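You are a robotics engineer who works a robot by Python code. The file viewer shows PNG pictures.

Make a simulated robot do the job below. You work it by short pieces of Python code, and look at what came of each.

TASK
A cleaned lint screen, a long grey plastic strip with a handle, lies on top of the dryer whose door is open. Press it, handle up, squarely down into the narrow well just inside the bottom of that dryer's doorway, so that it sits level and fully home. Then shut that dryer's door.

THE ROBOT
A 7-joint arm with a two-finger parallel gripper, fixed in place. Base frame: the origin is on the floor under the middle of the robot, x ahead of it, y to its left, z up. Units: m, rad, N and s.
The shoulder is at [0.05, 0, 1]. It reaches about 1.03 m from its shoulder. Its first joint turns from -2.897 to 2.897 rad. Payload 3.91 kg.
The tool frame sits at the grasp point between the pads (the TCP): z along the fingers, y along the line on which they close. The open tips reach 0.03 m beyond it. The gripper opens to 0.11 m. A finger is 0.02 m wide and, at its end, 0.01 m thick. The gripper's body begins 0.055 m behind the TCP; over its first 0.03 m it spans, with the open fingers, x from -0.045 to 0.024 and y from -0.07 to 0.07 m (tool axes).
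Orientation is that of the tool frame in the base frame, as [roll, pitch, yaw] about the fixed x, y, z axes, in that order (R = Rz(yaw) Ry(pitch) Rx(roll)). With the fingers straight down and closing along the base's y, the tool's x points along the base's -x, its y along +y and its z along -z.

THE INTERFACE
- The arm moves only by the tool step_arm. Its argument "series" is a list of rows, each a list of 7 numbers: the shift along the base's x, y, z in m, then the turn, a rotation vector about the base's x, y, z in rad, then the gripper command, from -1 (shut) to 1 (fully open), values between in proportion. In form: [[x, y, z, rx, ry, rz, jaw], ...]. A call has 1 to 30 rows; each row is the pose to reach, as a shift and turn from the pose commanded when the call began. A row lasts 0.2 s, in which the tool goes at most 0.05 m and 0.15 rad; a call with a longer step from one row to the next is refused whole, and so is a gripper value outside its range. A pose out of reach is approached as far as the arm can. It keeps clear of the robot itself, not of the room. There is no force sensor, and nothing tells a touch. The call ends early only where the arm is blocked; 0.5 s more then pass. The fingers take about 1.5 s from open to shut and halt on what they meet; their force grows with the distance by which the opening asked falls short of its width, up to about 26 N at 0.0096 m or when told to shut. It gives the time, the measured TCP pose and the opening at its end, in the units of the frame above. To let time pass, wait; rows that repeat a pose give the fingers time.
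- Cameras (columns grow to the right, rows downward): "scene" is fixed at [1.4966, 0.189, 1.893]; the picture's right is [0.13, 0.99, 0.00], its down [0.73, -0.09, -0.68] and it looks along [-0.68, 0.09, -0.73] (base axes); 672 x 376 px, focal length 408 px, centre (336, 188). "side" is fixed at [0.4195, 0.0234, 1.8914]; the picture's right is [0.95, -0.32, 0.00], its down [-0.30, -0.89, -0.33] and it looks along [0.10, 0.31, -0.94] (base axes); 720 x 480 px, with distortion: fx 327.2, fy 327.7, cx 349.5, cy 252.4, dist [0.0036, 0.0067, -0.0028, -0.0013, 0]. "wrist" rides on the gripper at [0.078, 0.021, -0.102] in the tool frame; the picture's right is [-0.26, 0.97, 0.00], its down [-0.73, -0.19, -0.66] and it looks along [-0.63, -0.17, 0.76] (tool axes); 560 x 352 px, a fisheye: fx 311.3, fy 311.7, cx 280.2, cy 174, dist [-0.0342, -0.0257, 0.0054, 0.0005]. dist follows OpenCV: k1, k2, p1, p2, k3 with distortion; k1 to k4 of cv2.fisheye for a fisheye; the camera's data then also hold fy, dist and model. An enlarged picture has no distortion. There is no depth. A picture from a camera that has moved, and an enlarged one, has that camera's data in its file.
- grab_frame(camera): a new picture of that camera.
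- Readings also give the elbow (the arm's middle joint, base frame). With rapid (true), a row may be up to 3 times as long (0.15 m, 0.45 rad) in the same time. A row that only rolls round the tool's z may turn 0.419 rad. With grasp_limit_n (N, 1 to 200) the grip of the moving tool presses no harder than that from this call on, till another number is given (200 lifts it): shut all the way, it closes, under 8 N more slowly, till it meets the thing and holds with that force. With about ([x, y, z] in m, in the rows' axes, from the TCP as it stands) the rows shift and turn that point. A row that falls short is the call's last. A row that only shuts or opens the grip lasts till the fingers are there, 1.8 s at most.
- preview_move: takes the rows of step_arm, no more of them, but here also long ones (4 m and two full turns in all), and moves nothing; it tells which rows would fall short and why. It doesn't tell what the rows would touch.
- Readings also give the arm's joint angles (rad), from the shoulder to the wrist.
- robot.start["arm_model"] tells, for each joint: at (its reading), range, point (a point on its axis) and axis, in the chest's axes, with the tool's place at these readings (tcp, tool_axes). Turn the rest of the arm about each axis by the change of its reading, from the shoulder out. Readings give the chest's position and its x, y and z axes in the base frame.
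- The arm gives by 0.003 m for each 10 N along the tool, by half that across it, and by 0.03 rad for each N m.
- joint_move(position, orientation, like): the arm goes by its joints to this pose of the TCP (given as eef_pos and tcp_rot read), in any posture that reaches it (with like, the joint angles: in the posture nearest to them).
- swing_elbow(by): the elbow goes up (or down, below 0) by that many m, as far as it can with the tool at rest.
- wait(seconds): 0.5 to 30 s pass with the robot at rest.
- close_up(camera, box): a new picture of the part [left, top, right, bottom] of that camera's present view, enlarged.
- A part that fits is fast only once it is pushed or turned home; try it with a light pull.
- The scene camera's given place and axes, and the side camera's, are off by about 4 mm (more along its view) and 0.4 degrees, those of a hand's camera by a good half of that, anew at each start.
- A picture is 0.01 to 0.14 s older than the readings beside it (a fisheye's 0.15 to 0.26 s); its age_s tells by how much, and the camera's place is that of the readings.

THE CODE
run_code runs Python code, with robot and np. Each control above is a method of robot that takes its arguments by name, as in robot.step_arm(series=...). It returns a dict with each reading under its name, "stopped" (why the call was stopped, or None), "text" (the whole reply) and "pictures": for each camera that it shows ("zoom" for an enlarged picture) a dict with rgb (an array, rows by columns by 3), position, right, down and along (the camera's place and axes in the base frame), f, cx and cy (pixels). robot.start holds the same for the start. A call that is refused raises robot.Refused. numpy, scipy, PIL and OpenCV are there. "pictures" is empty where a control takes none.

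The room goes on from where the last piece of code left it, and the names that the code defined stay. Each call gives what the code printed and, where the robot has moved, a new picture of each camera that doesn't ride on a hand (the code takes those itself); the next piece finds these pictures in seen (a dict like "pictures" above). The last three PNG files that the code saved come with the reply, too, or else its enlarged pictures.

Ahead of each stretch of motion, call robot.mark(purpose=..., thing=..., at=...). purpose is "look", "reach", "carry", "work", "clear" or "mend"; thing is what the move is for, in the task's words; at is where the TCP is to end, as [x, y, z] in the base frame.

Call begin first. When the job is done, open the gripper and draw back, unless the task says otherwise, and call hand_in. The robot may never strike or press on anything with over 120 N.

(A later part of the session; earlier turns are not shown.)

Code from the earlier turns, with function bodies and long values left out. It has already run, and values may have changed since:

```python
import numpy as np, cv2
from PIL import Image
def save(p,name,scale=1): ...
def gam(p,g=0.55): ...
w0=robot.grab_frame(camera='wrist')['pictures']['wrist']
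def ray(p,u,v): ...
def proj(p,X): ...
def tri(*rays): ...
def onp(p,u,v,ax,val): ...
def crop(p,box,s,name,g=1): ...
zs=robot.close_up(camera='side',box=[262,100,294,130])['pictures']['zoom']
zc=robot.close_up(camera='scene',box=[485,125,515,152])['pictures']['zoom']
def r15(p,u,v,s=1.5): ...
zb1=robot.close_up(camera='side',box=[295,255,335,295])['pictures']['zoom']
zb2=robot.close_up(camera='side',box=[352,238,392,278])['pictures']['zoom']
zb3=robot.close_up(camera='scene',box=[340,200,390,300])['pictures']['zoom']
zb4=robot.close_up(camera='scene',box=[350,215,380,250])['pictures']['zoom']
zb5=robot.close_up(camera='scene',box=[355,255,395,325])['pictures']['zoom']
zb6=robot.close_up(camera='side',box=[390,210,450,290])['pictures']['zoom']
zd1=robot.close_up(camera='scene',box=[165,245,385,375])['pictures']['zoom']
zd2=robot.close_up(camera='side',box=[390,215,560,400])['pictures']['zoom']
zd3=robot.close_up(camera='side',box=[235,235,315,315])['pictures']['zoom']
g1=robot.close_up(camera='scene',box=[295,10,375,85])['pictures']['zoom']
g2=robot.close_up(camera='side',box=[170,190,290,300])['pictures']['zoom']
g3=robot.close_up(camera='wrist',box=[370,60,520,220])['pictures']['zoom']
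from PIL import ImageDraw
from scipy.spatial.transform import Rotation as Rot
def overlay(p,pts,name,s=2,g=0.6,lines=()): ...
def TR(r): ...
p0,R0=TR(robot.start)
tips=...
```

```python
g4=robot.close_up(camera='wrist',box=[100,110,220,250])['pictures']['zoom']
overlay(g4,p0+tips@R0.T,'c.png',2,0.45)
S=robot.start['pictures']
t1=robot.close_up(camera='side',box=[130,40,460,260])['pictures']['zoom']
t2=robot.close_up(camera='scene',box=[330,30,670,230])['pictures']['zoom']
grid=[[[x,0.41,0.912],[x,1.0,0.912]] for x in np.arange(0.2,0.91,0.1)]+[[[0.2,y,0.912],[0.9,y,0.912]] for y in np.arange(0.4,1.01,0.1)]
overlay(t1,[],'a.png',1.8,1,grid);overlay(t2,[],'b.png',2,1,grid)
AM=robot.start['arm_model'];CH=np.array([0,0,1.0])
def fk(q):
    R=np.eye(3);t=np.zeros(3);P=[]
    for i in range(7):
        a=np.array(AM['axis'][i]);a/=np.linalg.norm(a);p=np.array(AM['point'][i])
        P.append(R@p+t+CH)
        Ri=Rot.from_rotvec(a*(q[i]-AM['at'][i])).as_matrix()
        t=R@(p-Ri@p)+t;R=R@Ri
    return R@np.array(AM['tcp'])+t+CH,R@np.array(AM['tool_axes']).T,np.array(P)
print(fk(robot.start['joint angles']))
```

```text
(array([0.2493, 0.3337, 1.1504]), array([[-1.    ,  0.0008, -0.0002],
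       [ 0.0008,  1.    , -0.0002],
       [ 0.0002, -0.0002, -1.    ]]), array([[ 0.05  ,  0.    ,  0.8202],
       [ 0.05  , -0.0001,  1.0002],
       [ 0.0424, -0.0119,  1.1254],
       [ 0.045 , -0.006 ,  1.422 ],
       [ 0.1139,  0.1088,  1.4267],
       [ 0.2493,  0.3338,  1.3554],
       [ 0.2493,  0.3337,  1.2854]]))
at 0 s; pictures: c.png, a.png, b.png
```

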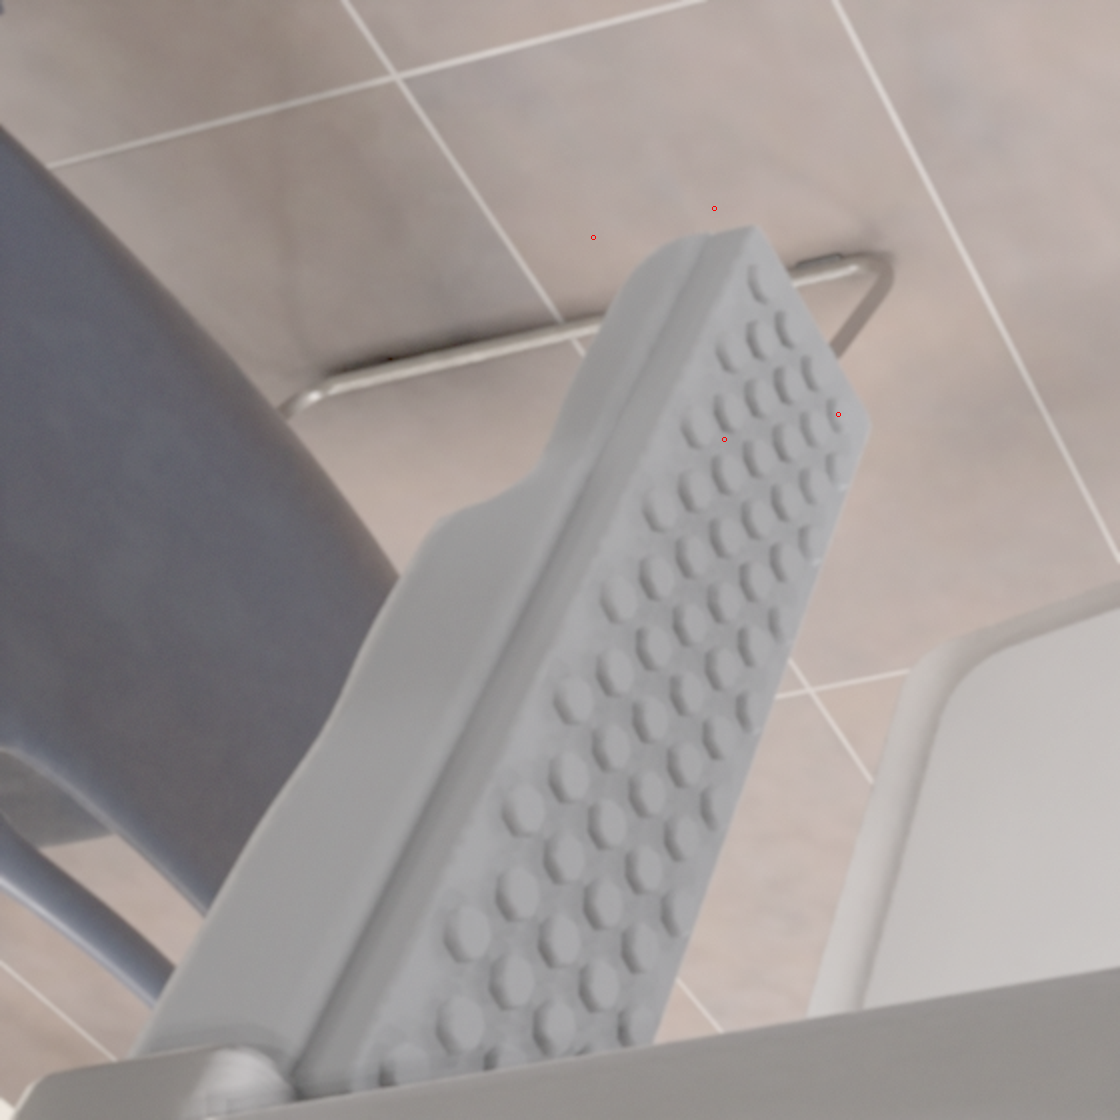

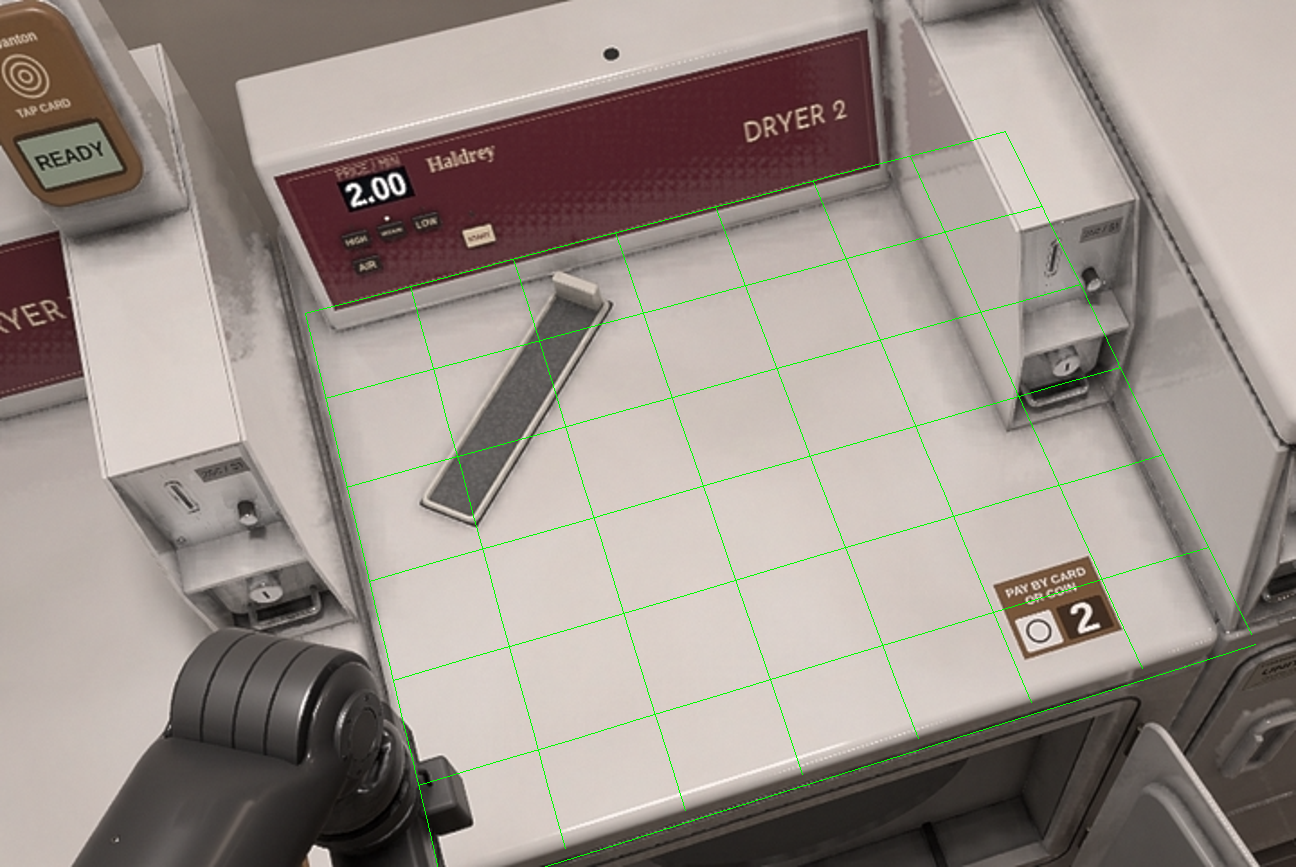

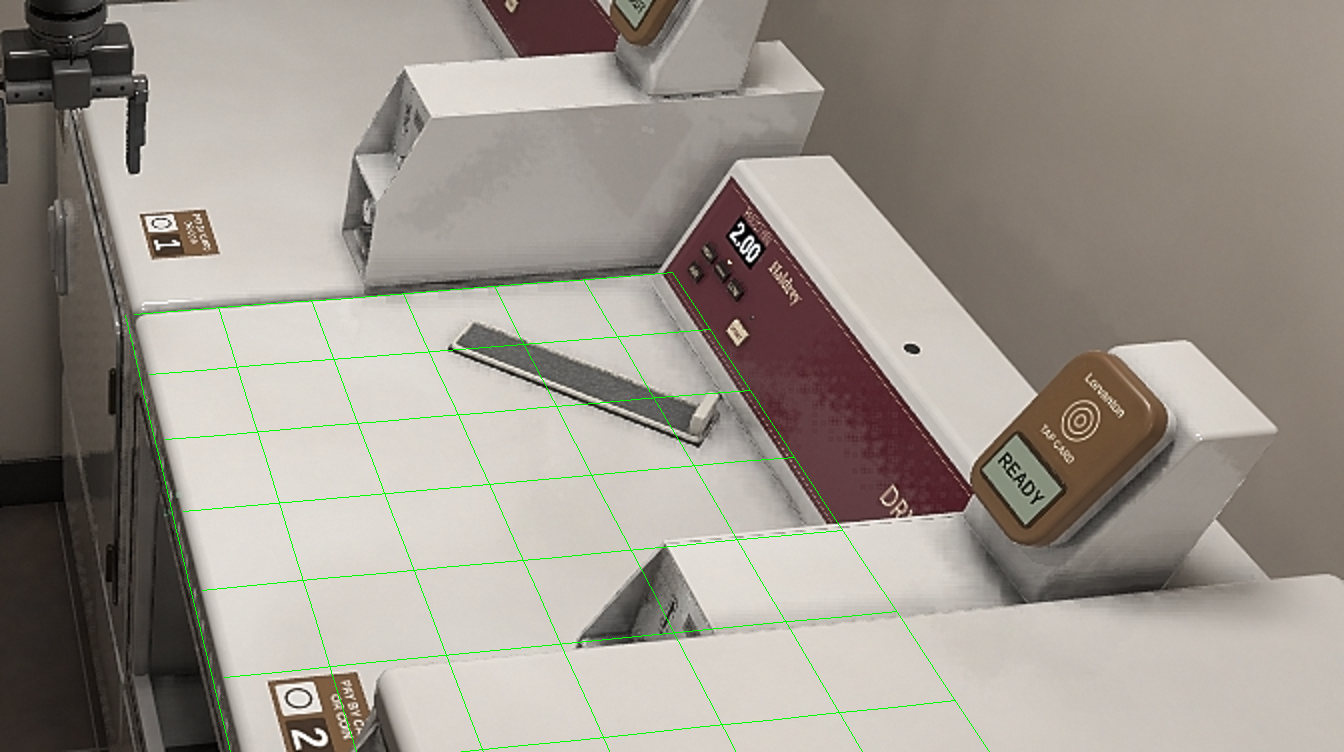

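```python
from scipy.optimize import least_squares
from scipy.spatial.transform import Slerp
# wrist camera mount offset from the fingertips
obs=[(g3,(129,363),(0.01,0.055,0.03)),(g3,(130,522),(-0.01,0.055,0.03)),(g4,(753,226),(0.01,-0.055,0.03)),(g4,(872,422),(-0.01,-0.055,0.03))]
def res(d):
    o=[]
    for g,uv,X in obs: o+=list(proj(g,p0+R0@(np.array(X)-d))[0]-((np.array(uv)+.5)/2-.5))
    return np.array(o)
s=least_squares(res,np.zeros(3));print(s.x,s.fun,g3['f']);dW=s.x
def RT(psi,t):
    psi=np.radians(psi);t=np.radians(t)
    x=np.array([np.cos(psi),np.sin(psi),0]);z=np.array([0,0,-1.]);y=np.cross(z,x)
    return np.stack([np.cos(t)*x-np.sin(t)*z,y,np.cos(t)*z+np.sin(t)*x],1)
cmd=[p0.copy(),RT(180,0)]
def rows_of(poses,base=None):
    P,R=base or cmd
    return [list(map(float,np.r_[p-P,Rot.from_matrix(r@R.T).as_rotvec(),j])) for p,r,j in poses]
def tcp_from_tip(tip,R): return np.array(tip)-0.03*R[:,2]
Ra=RT(228,-10);Rb=RT(180,-10);Rc=RT(90,40)
plan=[(tcp_from_tip([0.313,0.776,0.96],Ra),Ra,.5),(tcp_from_tip([0.313,0.776,0.914],Ra),Ra,.5),(tcp_from_tip([0.335,0.56,0.917],Rb),Rb,-1),(tcp_from_tip([0.335,0.56,0.98],Rb),Rb,0),
(tcp_from_tip([0.535,0.55,0.98],Rc),Rc,0),(tcp_from_tip([0.535,0.56,0.93],Rc),Rc,0),(tcp_from_tip([0.535,0.56,0.97],Rc),Rc,0),(tcp_from_tip([0.58,0.32,0.97],Rc),Rc,0),(tcp_from_tip([0.62,0.32,0.7],Rc),Rc,0),(tcp_from_tip([0.645,0.47,0.45],Rc),Rc,0),(tcp_from_tip([0.645,0.47,0.39],Rc),Rc,0)]
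r=robot.preview_move(series=rows_of(plan));print(r['text']);print(r.keys())
```

```text
[ 0.0004 -0.0037  0.0027] [-1.0906 -4.3791 -0.5691  3.0224 -0.1098 -2.2425  1.4134  3.7263] 689.1
every row is in reach
dict_keys(['stopped', 'text', 'every row is in reach', 'pictures'])
at 0 s; pictures: scene, side
```

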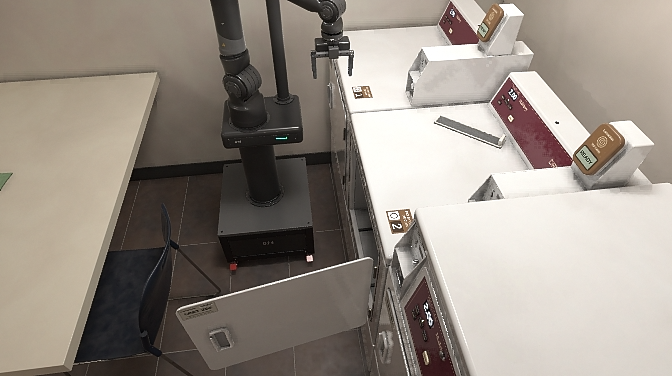

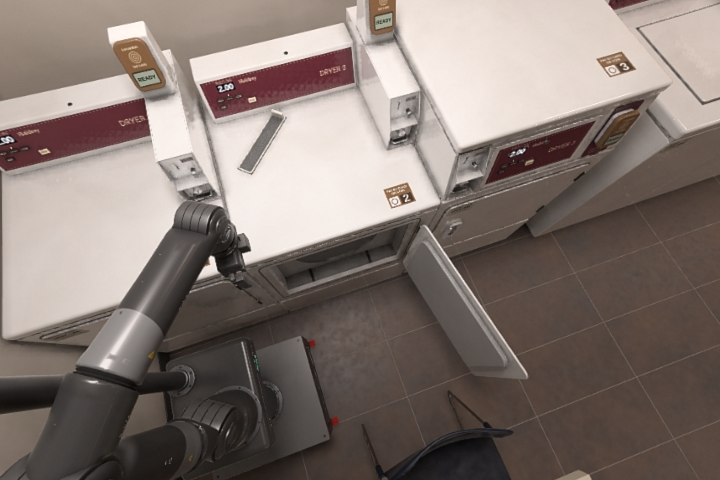

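```python
from scipy.interpolate import CubicSpline, PchipInterpolator
def jaw(w): return float(np.clip(w/0.055-1,-1,1))
JAW=[1.0]
def path(wps,vmax=0.042,wmax=0.125,nmin=3,ease=True,start=None):
    """wps: list of (pos,R,jaw); smooth path from the commanded pose"""
    st=start or (cmd[0],cmd[1],JAW[0])
    W=[st]+list(wps)
    P=np.array([w[0] for w in W]);J=np.array([w[2] for w in W]);Rs=Rot.from_matrix([w[1] for w in W])
    seg=[max(np.linalg.norm(P[i+1]-P[i])/vmax,(Rs[i+1]*Rs[i].inv()).magnitude()/wmax,1e-3) for i in range(len(W)-1)]
    u=np.r_[0,np.cumsum(seg)]
    cp=PchipInterpolator(u,P);sl=Slerp(u,Rs)
    n=max(nmin,int(np.ceil(u[-1]))+(2 if ease else 0))
    while True:
        v=np.ones(n)
        if ease and n>=4: v[0]=v[-1]=0.35;v[1]=v[-2]=0.75
        s=np.cumsum(v)/v.sum()*u[-1];s=np.minimum(s,u[-1])
        pp=cp(np.r_[0,s]);rr=sl(np.r_[0,s])
        if np.linalg.norm(np.diff(pp,axis=0),axis=1).max()<0.049 and (rr[1:]*rr[:-1].inv()).magnitude().max()<0.147: break
        n+=1
    return [(pp[i+1],rr[i+1].as_matrix(),float(np.interp(s[i],u,J))) for i in range(n)]
LOG=[]
def go(poses,**kw):
    global last
    for k in range(0,len(poses),30):
        ch=poses[k:k+30]
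        r=robot.step_arm(series=rows_of(ch),**kw);last=r;LOG.append(r)
        cmd[0],cmd[1]=np.array(ch[-1][0]),np.array(ch[-1][1]);JAW[0]=ch[-1][2]
        p,R=TR(r)
        print('t',r['clock'],'stopped',r['stopped'],'pos',p,'err',p-cmd[0],'rot err',Rot.from_matrix(R@cmd[1].T).as_rotvec(),'w',r['gripper_width'],'q',r['joint angles'],'elbow',r['elbow'])
        if r['stopped']: print(r['text']);break
    return r
def wcam(p):
    p=dict(p);p['position']=np.array(p['position'])+TR(last)[1]@dW;return p
dirS=np.array([0.4764-0.3006,0.9165-0.7203,0]);print(np.degrees(np.arctan2(dirS[1],dirS[0])),np.linalg.norm(dirS));dirS/=np.linalg.norm(dirS)
tipA=np.array([0.2797,0.7388,0.914])+0.05*dirS
pre=tcp_from_tip(tipA+[0,0,0.035],Ra)
robot.mark(purpose='reach',thing='lint screen',at=list(map(float,tcp_from_tip(tipA,Ra))))
pl=path([(np.array([0.315,0.62,1.07]),RT(215,-7),jaw(0.085)),(pre,Ra,jaw(0.085))]);print(len(pl))
r=go(pl);print(r['text'])
wA=wcam(robot.grab_frame(camera='wrist')['pictures']['wrist'])
def strip_box(c,ang,z,L=0.264,Wd=0.056):
    d=np.array([np.cos(ang),np.sin(ang),0]);n=np.array([-d[1],d[0],0]);c=np.array([c[0],c[1],z])
    return [c+a*L/2*d+b*Wd/2*n for a,b in((-1,-1),(1,-1),(1,1),(-1,1),(-1,-1))]
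cS=np.array([0.2797,0.7388,0.914])+0.132*dirS
overlay(wA,[],'a.png',2,1,[strip_box(cS,np.radians(48.1),0.914)])
```

```text
48.138882633883554 0.2634389492842696
14
t 3.5 stopped None pos [0.3088 0.7718 0.9764] err [-0.0008 -0.0004 -0.0021] rot err [-0.0008 -0.0001 -0.0013] w 0.0847 q [-1.21, 1.033, 0.18, 0.649, -0.241, 1.316, 0.496] elbow [0.1762, 0.3579, 1.1823]
clock: 3.5
eef_pos: [0.3088, 0.7718, 0.9764]
tcp_rot: [-3.141, 0.174, -2.305]
gripper_width: 0.0847
joint angles: [-1.21, 1.033, 0.18, 0.649, -0.241, 1.316, 0.496]
elbow: [0.1762, 0.3579, 1.1823]
joints allow a turn about the tool's z of: [2.618, -3.665]
chest position: [-0.0002, 0.0002, 1.0001]
chest axes: [[1.0, 0.0, 0.0], [0.0, 1.0, -0.0001], [0.0, 0.0001, 1.0]]
at 4 s; pictures: scene, side, a.png
```

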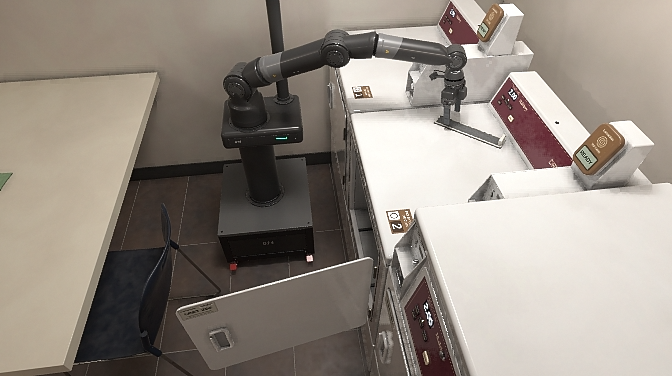

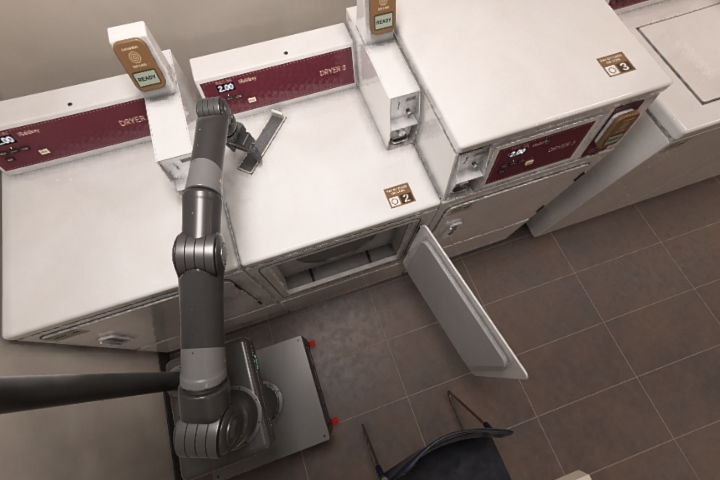

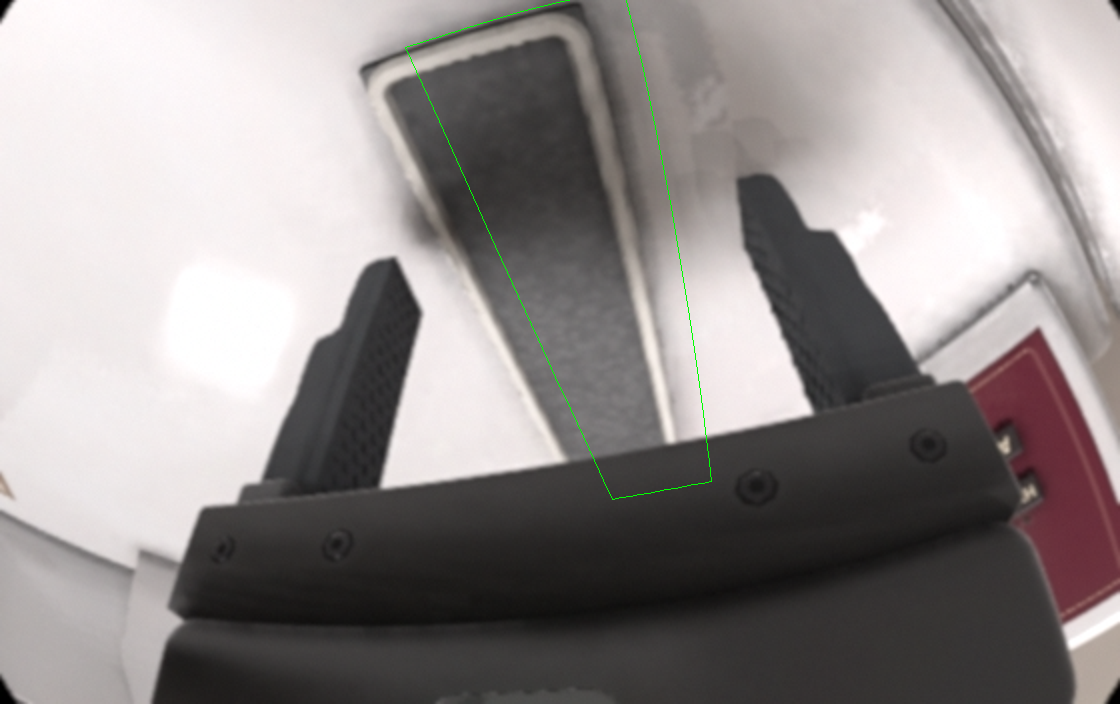

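```python
rA=last;pA,RA=TR(rA)
def tipsf(w): return np.array([[sx*0.01,sy*y,0.03] for sx in(-1,1) for sy in(-1,1) for y in(w/2,w/2+0.01)])
a1=robot.close_up(camera='scene',box=[425,95,485,140])['pictures']['zoom']
a2=robot.close_up(camera='side',box=[225,130,280,180])['pictures']['zoom']
a3=robot.close_up(camera='wrist',box=[160,0,400,180])['pictures']['zoom']
T=pA+tipsf(0.0847)@RA.T
overlay(a1,T,'a.png',2,0.7);overlay(a2,T,'b.png',1.5,0.7);overlay(wcam(a3),T,'c.png',2,0.7)
print(a3['rgb'].shape,a3['f'])
```

```text
(560, 560, 3) 592.9
at 4 s; pictures: a.png, b.png, c.png
```

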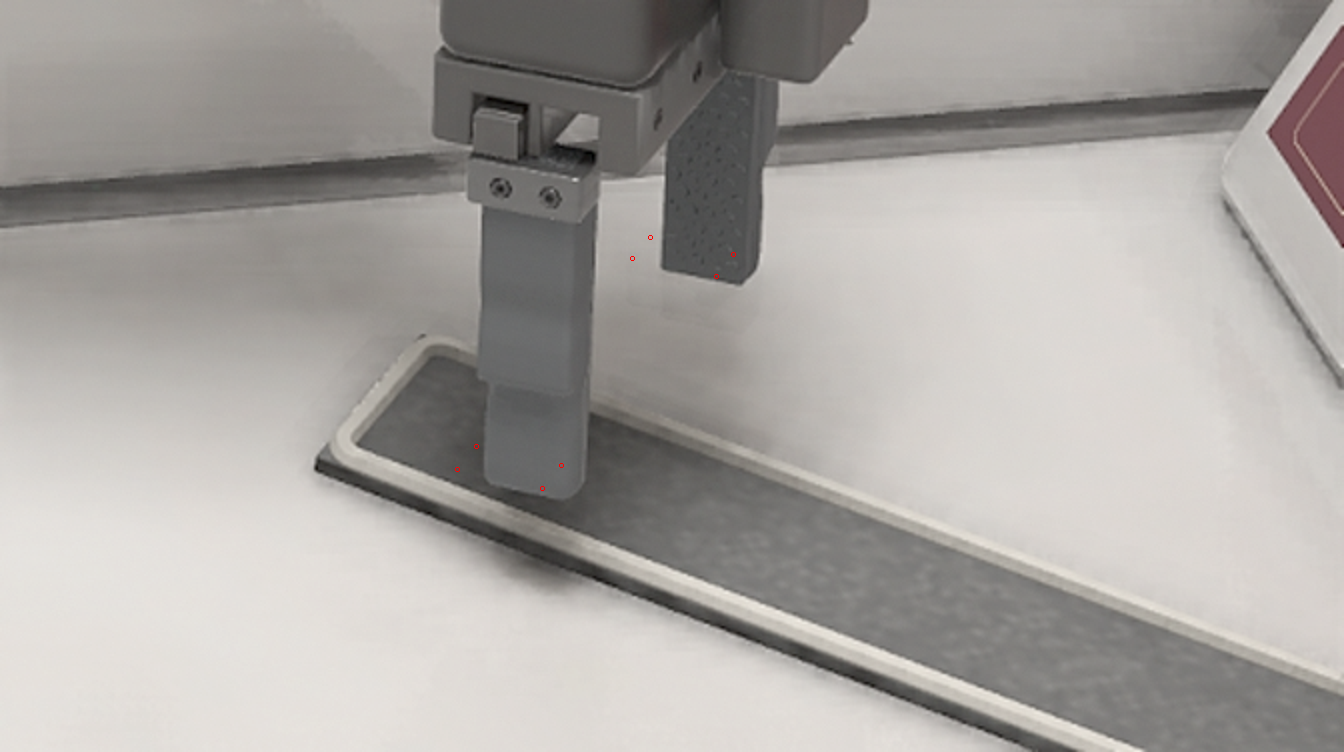

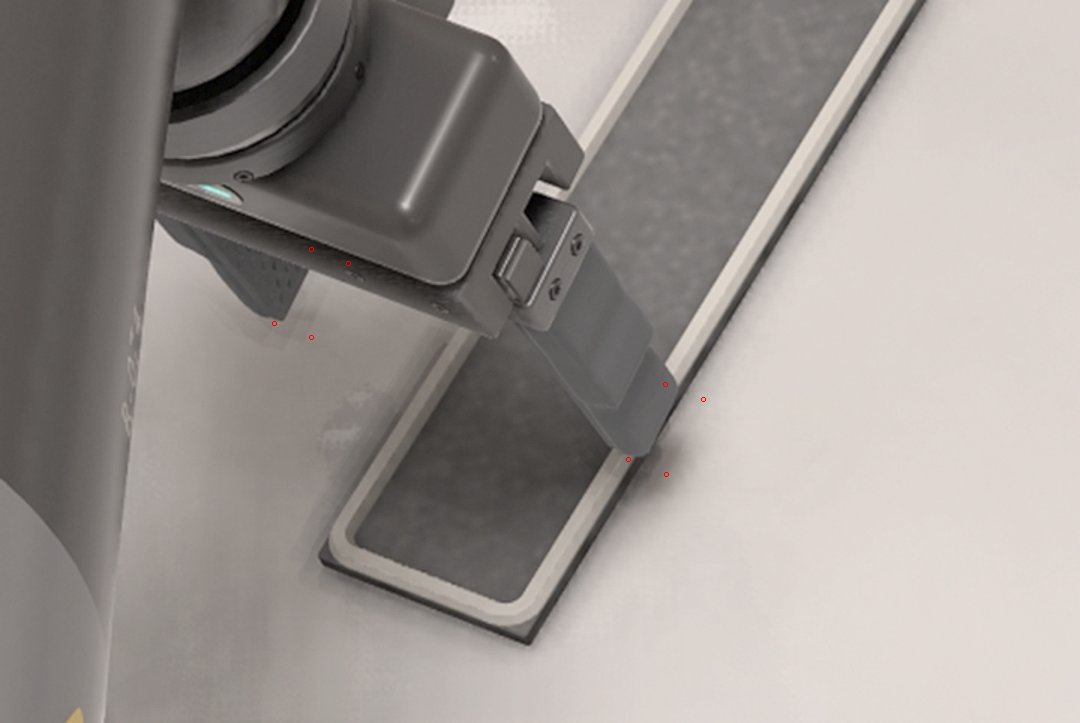

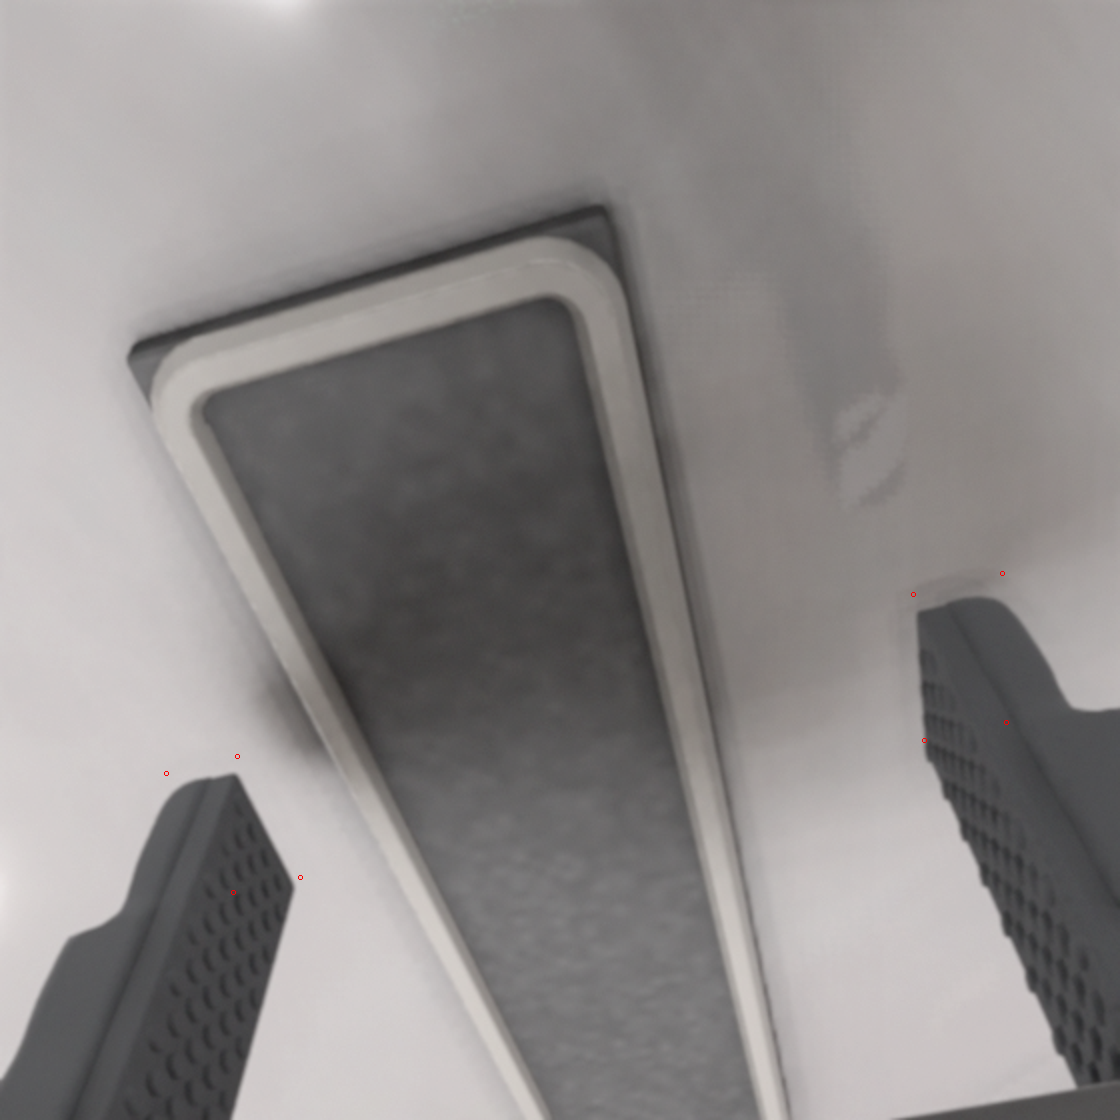

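```python
for g,(p,R) in ((w0,(p0,R0)),(g3,(p0,R0)),(g4,(p0,R0)),(a3,(pA,RA))):
    print(R.T@(g['position']-p),R.T@g['right'],R.T@g['along'])
def px(u,v,s): return np.array([(u+.5)/s-.5,(v+.5)/s-.5])
OBS=[] # (cam, pic, pixel, point name or xyz, sigma m)
def tp(r,X): p,R=TR(r);return p+R@np.array(X)
def add(cam,pic,u,v,s,X,sig=0.0007,r=None): OBS.append((cam,pic,px(u,v,s),X,sig,r))
st=robot.start
for g,uv,X in obs: add('wrist',g,*uv,2,tp(st,X),0.0008,st)
h=0.0847/2
add('wrist',a3,235,773,2,tp(rA,(0.01,-h,.03)),0.0008,rA);add('wrist',a3,294,887,2,tp(rA,(-0.01,-h,.03)),0.0008,rA)
add('wrist',a3,917,612,2,tp(rA,(0.01,h,.03)),0.0008,rA);add('wrist',a3,927,757,2,tp(rA,(-0.01,h,.03)),0.0008,rA)
add('scene',a1,662,269,2,tp(rA,(0.01,h,.03)),0.001);add('scene',a1,741,285,2,tp(rA,(-0.01,h,.03)),0.001)
add('side',a2,283,321,1.5,tp(rA,(0.01,h,.03)),0.001)
add('side',a2,645,459,1.5,tp(rA,(0.01,-h-0.009,.03)),0.0015);add('side',a2,682,385,1.5,tp(rA,(-0.01,-h-0.009,.03)),0.0015)
add('scene',g1,489,689,2,tp(st,(-0.01,-.055,.03)),0.001);add('scene',g1,812,666,2,tp(st,(-0.01,.055,.03)),0.001)
add('side',g2,688,630,1.5,tp(st,(-0.01,-.064,.03)),0.0015);add('side',g2,636,648,1.5,tp(st,(0.01,-.064,.03)),0.0015)
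# screen's corners (top of the dark base)
add('scene',a1,317,458,2,'nR');add('side',a2,530,634,1.5,'nR');add('wrist',a3,129,361,2,'nR',0.0005,rA)
add('scene',a1,421,334,2,'nL');add('side',a2,319,552,1.5,'nL');add('wrist',a3,607,215,2,'nL',0.0005,rA)
add('scene',a1,315,470,2,'nRb');add('side',a2,531,645,1.5,'nRb');add('wrist',a3,132,346,2,'nRb',0.0007,rA)
for k,(a,b) in {'A':((410,222),(628,210)),'B':((647,305),(538,342)),'C':((618,360),(480,325)),'D':((378,268),(575,190))}.items():
    add('side',zs,*a,1.5,'h'+k,0.001);add('scene',zc,*b,1.5,'h'+k,0.001)
add('side',zb1,499,476,1.5,'b1FL');add('scene',zb4,534,298,2,'b1FL')
add('side',zb1,540,465,1.5,'b1FR');add('scene',zb4,538,332,2,'b1FR')
add('side',zb2,537,432,1.5,'b2FR',.001);add('scene',zb5,621,332,2,'b2FR',.001)
add('side',zb6,547,141,1.5,'hingeT');add('scene',zb5,680,129,2,'hingeT')
add('side',zb6,427,374,1.5,'hingeL');add('scene',zb5,621,584,2,'hingeL')
def corr(cam,pic,x,r=None):
    p=dict(pic);i={'scene':0,'side':6,'wrist':12}[cam];dt,dr=x[i:i+3],x[i+3:i+6]
    if cam=='wrist':
        R=TR(r)[1];dt=R@dt;dr=R@dr
    M=Rot.from_rotvec(dr).as_matrix();p['position']=np.array(pic['position'])+dt
    for k in('right','down','along'): p[k]=M@np.array(pic[k])
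    return p
CONS=[lambda P:(P['hingeT'][:2]-P['hingeL'][:2])/0.001,lambda P:[(P['b1FR'][2]-P['b2FR'][2])/0.001,(P['nL'][2]-P['nR'][2])/0.0005]]
def bundle(verbose=True):
    global XC,PT
    names=sorted({o[3] for o in OBS if isinstance(o[3],str)})
    init=[tri(*[ray(o[1],*o[2]) for o in OBS if isinstance(o[3],str) and o[3]==n])[0] for n in names]
    pri=np.r_[[.004]*3,[.005]*3,[.004]*3,[.005]*3,[.0025]*3,[.003]*3]
    def f(x):
        P={n:x[18+3*i:21+3*i] for i,n in enumerate(names)};o=list(x[:18]/pri)
        for cam,pic,uv,X,sig,r in OBS:
            X=P[X] if isinstance(X,str) else X
            p=corr(cam,pic,x,r);dist=np.linalg.norm(X-p['position'])
            o+=list((proj(p,X)[0]-uv)/p['f']*dist/sig)
        for c in CONS: o+=list(c(P))
        return np.array(o)
    s=least_squares(f,np.r_[np.zeros(18),np.ravel(init)],x_scale=0.001,loss='soft_l1')
    XC=s.x[:18];PT={n:s.x[18+3*i:21+3*i] for i,n in enumerate(names)}
    C=np.sqrt(np.diag(np.linalg.inv(s.jac.T@s.jac)))
    if verbose:
        print(XC.reshape(3,6));print('res',np.round(s.fun[18:],1))
        for i,n in enumerate(names): print(n,PT[n],C[18+3*i:21+3*i])
bundle()
```

```text
[ 0.0775  0.0224 -0.1022] [-0.2582  0.966   0.0009] [-0.6325 -0.1698  0.7558]
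[ 0.0775  0.0224 -0.1022] [-0.2582  0.966   0.0009] [-0.6325 -0.1698  0.7558]
[ 0.0775  0.0224 -0.1022] [-0.2582  0.966   0.0009] [-0.6325 -0.1698  0.7558]
[ 0.0767  0.0219 -0.1031] [-0.2567  0.9665  0.0013] [-0.6348 -0.1696  0.7539]
[[-0.0098  0.0031 -0.0035 -0.0036  0.0005  0.0003]
 [-0.0003  0.0004 -0.0015 -0.0029 -0.0023 -0.003 ]
 [ 0.0013 -0.0034  0.0032  0.0008  0.0007 -0.0005]]
res [-0.3  0.5 -0.2  2.6  0.1  1.1  0.4  2.2  0.6 -1.2  1.2 -0.2 -0.6 -1.
 -0.5 -1.1 -1.7 -0.2 -0.5  0.   1.   1.1 -0.9  0.3 -0.9  0.1  1.2 -0.
 -0.5 -0.2  0.1 -0.2 -0.4 -0.4  0.7 -0.1 -0.6  0.  -0.5  0.1  0.7  0.1
  0.7  0.5  0.2 -0.4 -0.  -0.1  0.3 -0.4 -0.  -0.4 -0.2 -0.5 -0.4  0.4
  0.1  0.2  0.2 -0.1 -0.  -0.  -0.   0.  -0.2 -0.6 -0.5  0.4 -0.  -0.
 -0.   0.  -0.1 -0.2 -0.2  0.1  0.   0.1  0.1 -0.   0.1  0.1 -0.1 -0.1
  0.   0.1  0.4 -0.   0.1  0.3 -0.   0.5]
b1FL [0.381  0.4297 0.4045] [0.002  0.0014 0.0032]
b1FR [0.3919 0.4285 0.407 ] [0.002  0.0014 0.0031]
b2FR [0.6741 0.4293 0.4071] [0.002  0.0015 0.0031]
hA [0.4402 0.9325 0.9481] [0.0012 0.0016 0.0018]
hB [0.471  0.9041 0.9484] [0.0012 0.0015 0.0017]
hC [0.4641 0.897  0.9469] [0.0012 0.0015 0.0017]
hD [0.4333 0.9261 0.9474] [0.0012 0.0016 0.0018]
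hingeL [0.8242 0.3956 0.511 ] [0.0019 0.0013 0.0029]
hingeT [0.8243 0.3959 0.7948] [0.0017 0.0013 0.0022]
nL [0.2651 0.7488 0.9243] [0.0005 0.0006 0.0008]
nR [0.3062 0.7119 0.924 ] [0.0006 0.0005 0.0008]
nRb [0.3059 0.7116 0.9204] [0.0006 0.0006 0.0008]
at 4 s; pictures: none, as the robot has not moved
```

```python
def C(cam,pic,r=None): return corr(cam,pic,XC,r or last)
def zoom(cam,box): return robot.close_up(camera=cam,box=[float(b) for b in box])['pictures']['zoom']
def zoom_at(cam,X,hw,hh=None):
    base=S[cam] if cam!='wrist' else robot.grab_frame(camera='wrist')['pictures']['wrist']
    u,v=proj(C(cam,base),X)[0];hh=hh or hw*0.6
    Hh,Ww=base['rgb'].shape[:2]
    return zoom(cam,[max(0,u-hw),max(0,v-hh),min(Ww,u+hw),min(Hh,v+hh)])
nc=(PT['nL']+PT['nR'])/2
tipA=np.r_[(nc+0.05*dirS)[:2],0.9242]
robot.mark(purpose='reach',thing='lint screen',at=list(map(float,tcp_from_tip(tipA,Ra))))
r=go(path([(tcp_from_tip(tipA+[0,0,0.012],Ra),Ra,jaw(0.085)),(tcp_from_tip(tipA,Ra),Ra,jaw(0.085))],vmax=0.015))
rB=last;pB,RB=TR(rB)
b1=zoom_at('scene',tipA,25);b2=zoom_at('side',tipA,25);b3=zoom('wrist',[160,0,400,200])
T=pB+tipsf(0.0847)@RB.T
overlay(C('scene',b1),T,'a.png',2,0.7);overlay(C('side',b2),T,'b.png',1.5,0.7);overlay(C('wrist',b3),np.r_[T,[PT['nL'],PT['nR']]],'c.png',2,0.7)
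```

```text
t 4.7 stopped None pos [0.3143 0.7652 0.954 ] err [-0.0012  0.0015  0.0003] rot err [ 0.0007 -0.0014 -0.0013] w 0.0847 q [-1.192, 1.011, 0.178, 0.752, -0.241, 1.234, 0.501] elbow [0.1827, 0.3518, 1.1929]
at 5 s; pictures: scene, side, a.png, b.png, c.png
```

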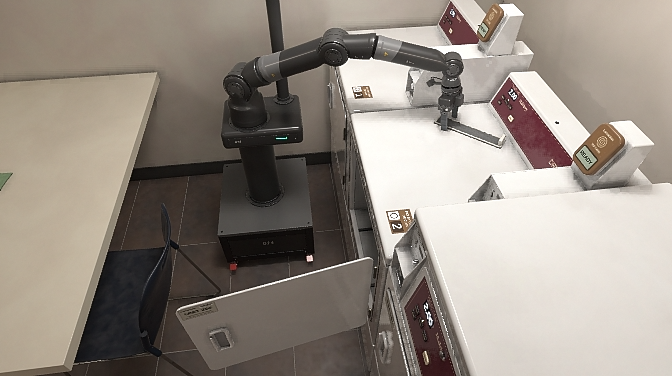

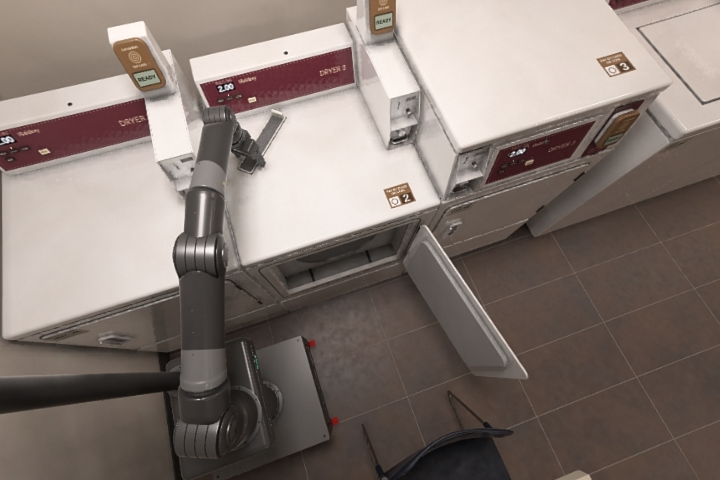

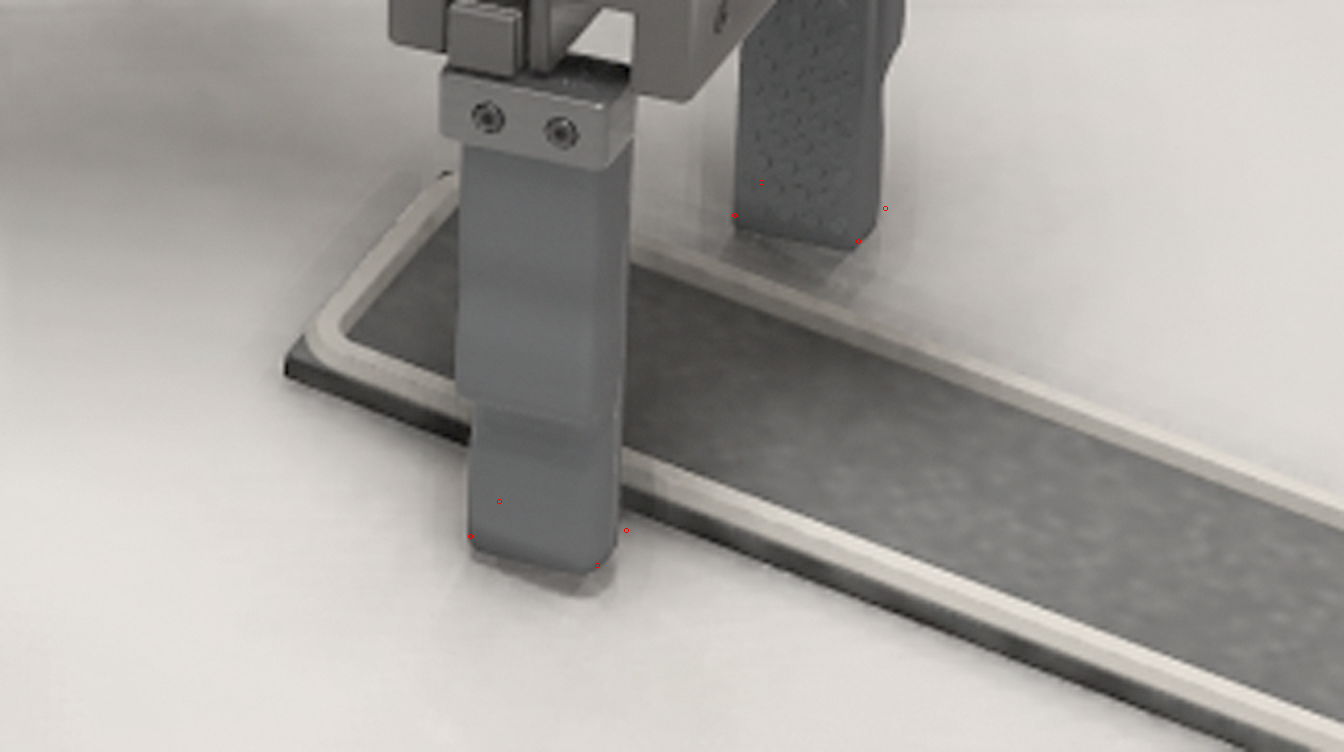

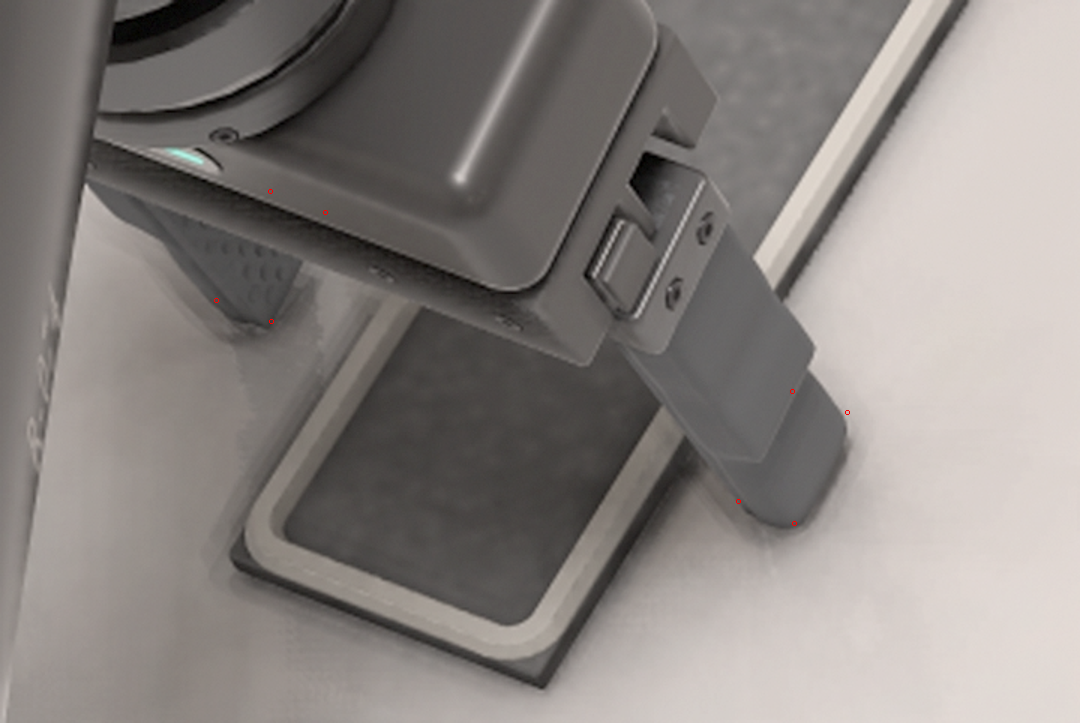

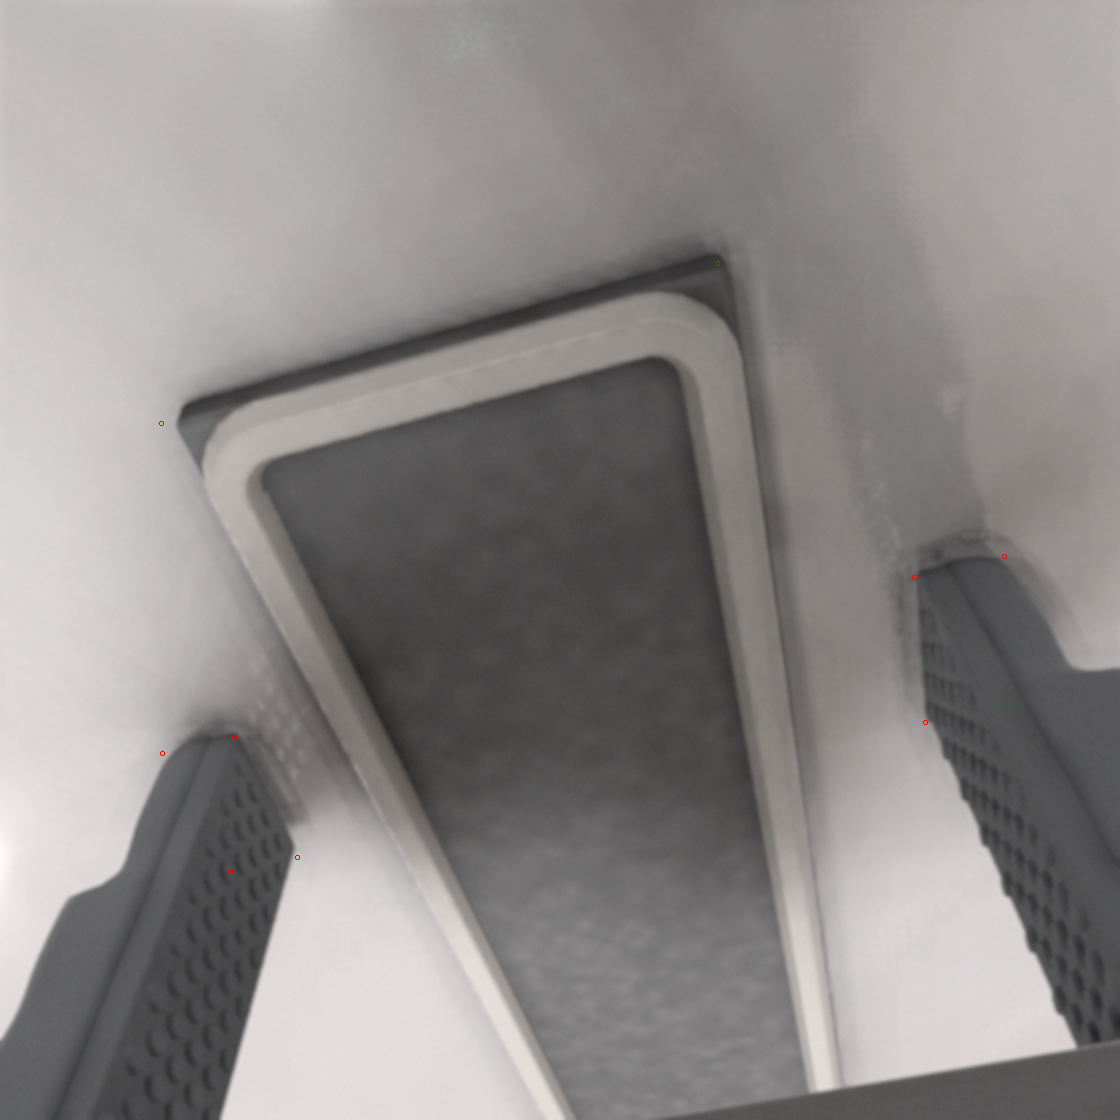

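```python
robot.mark(purpose='reach',thing='lint screen',at=list(map(float,cmd[0])))
r=go([(cmd[0].copy(),Ra,-1.0)])
w=robot.grab_frame(camera='wrist')['pictures']['wrist'];save(w,'a.png',2)
b1=zoom_at('scene',tipA+0.08*dirS,50);save(b1,'b.png',2)
```

```text
t 6.3 stopped None pos [0.3144 0.7657 0.9535] err [-0.0011  0.002  -0.0002] rot err [-0.0014 -0.0008 -0.0004] w 0.0549 q [-1.192, 1.014, 0.178, 0.747, -0.239, 1.236, 0.501] elbow [0.1847, 0.3514, 1.1872]
at 6 s; pictures: scene, side, a.png, b.png
```

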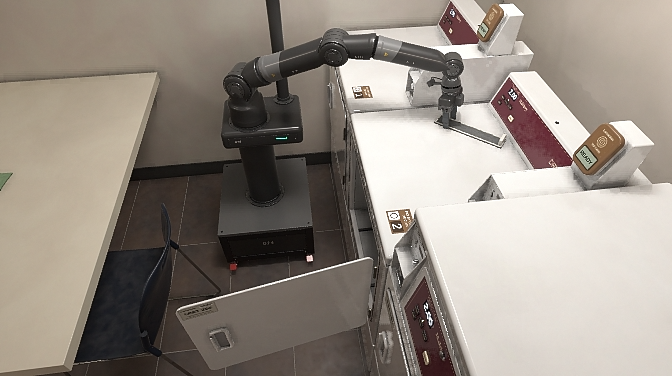

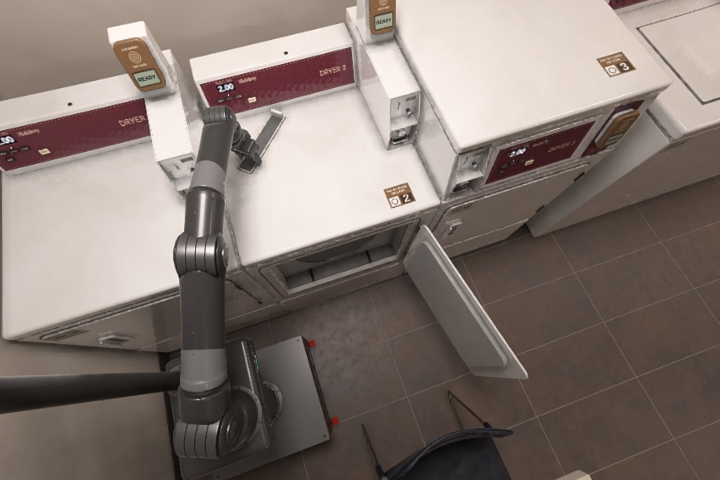

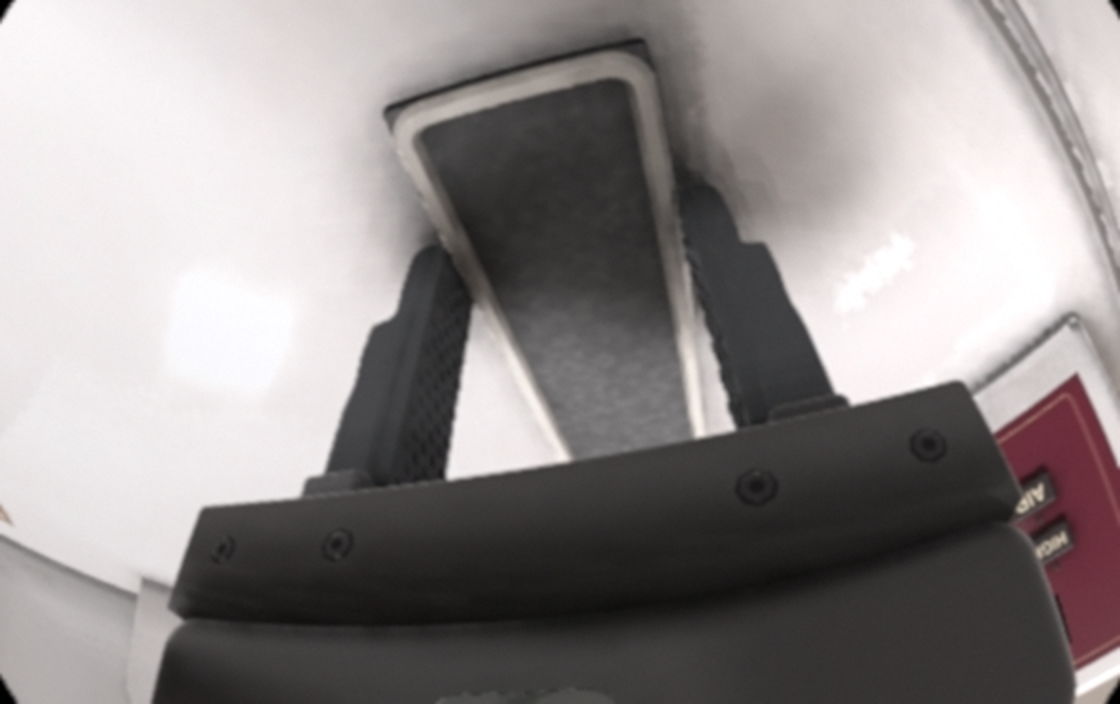

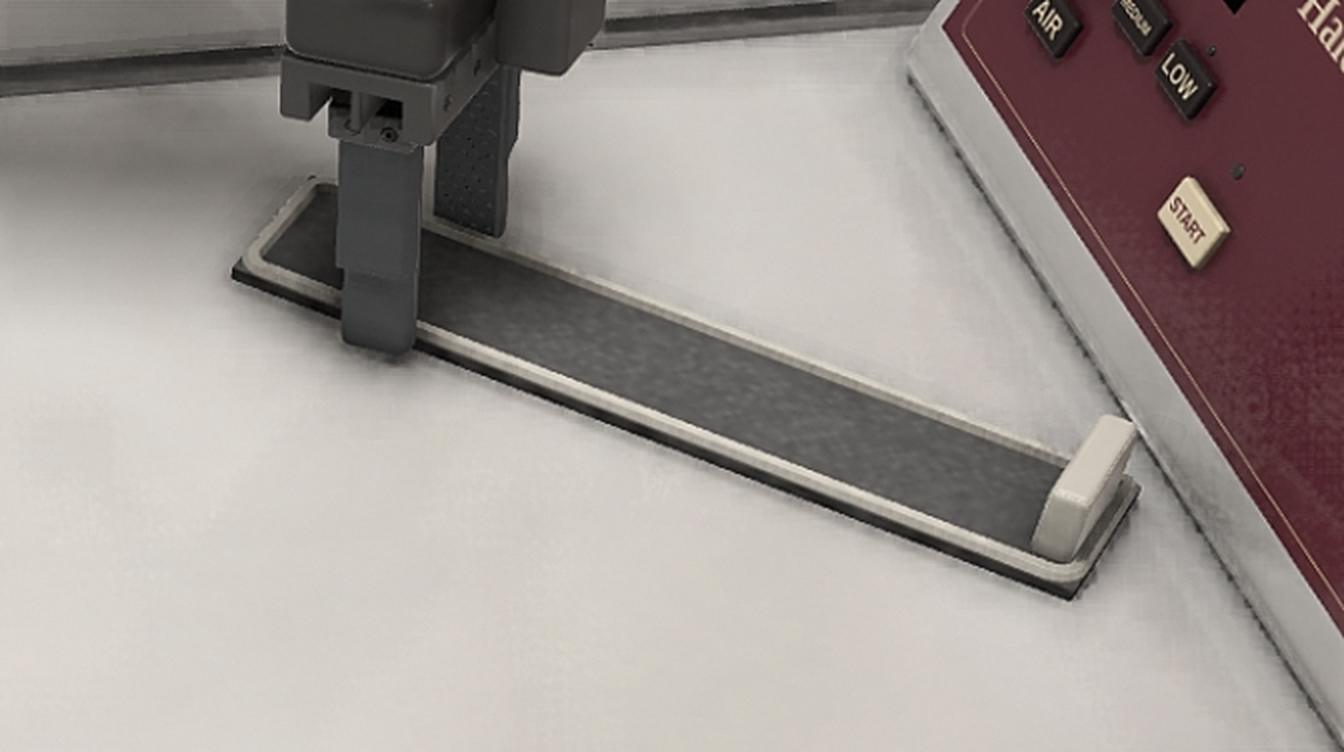

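```python
zt=cmd[0][2]
end=np.array([0.345,0.55,zt+0.0005])
robot.mark(purpose='carry',thing='lint screen',at=list(map(float,end)))
s0=cmd[0].copy()
pl=path([(s0+[0.001,-0.015,0.007],RT(225,-10),-1),(end+[-0.002,0.015,0.007],RT(183,-10),-1),(end,Rb,-1)],vmax=0.028,wmax=0.1);print(len(pl))
r=go(pl)
b1=zoom_at('scene',end+[0.08,0,-0.03],55);save(b1,'a.png',2)
b2=zoom_at('side',end+[0.08,0,-0.03],55);save(b2,'b.png',1.5)
```

```text
11
t 8.9 stopped None pos [0.3448 0.5491 0.9545] err [-0.0002 -0.0009  0.0003] rot err [0.0045 0.0015 0.0024] w 0.0549 q [-1.164, 0.541, -0.049, 1.606, -0.162, 0.923, 1.215] elbow [0.1502, 0.2296, 1.3429]
at 9 s; pictures: scene, side, a.png, b.png
```

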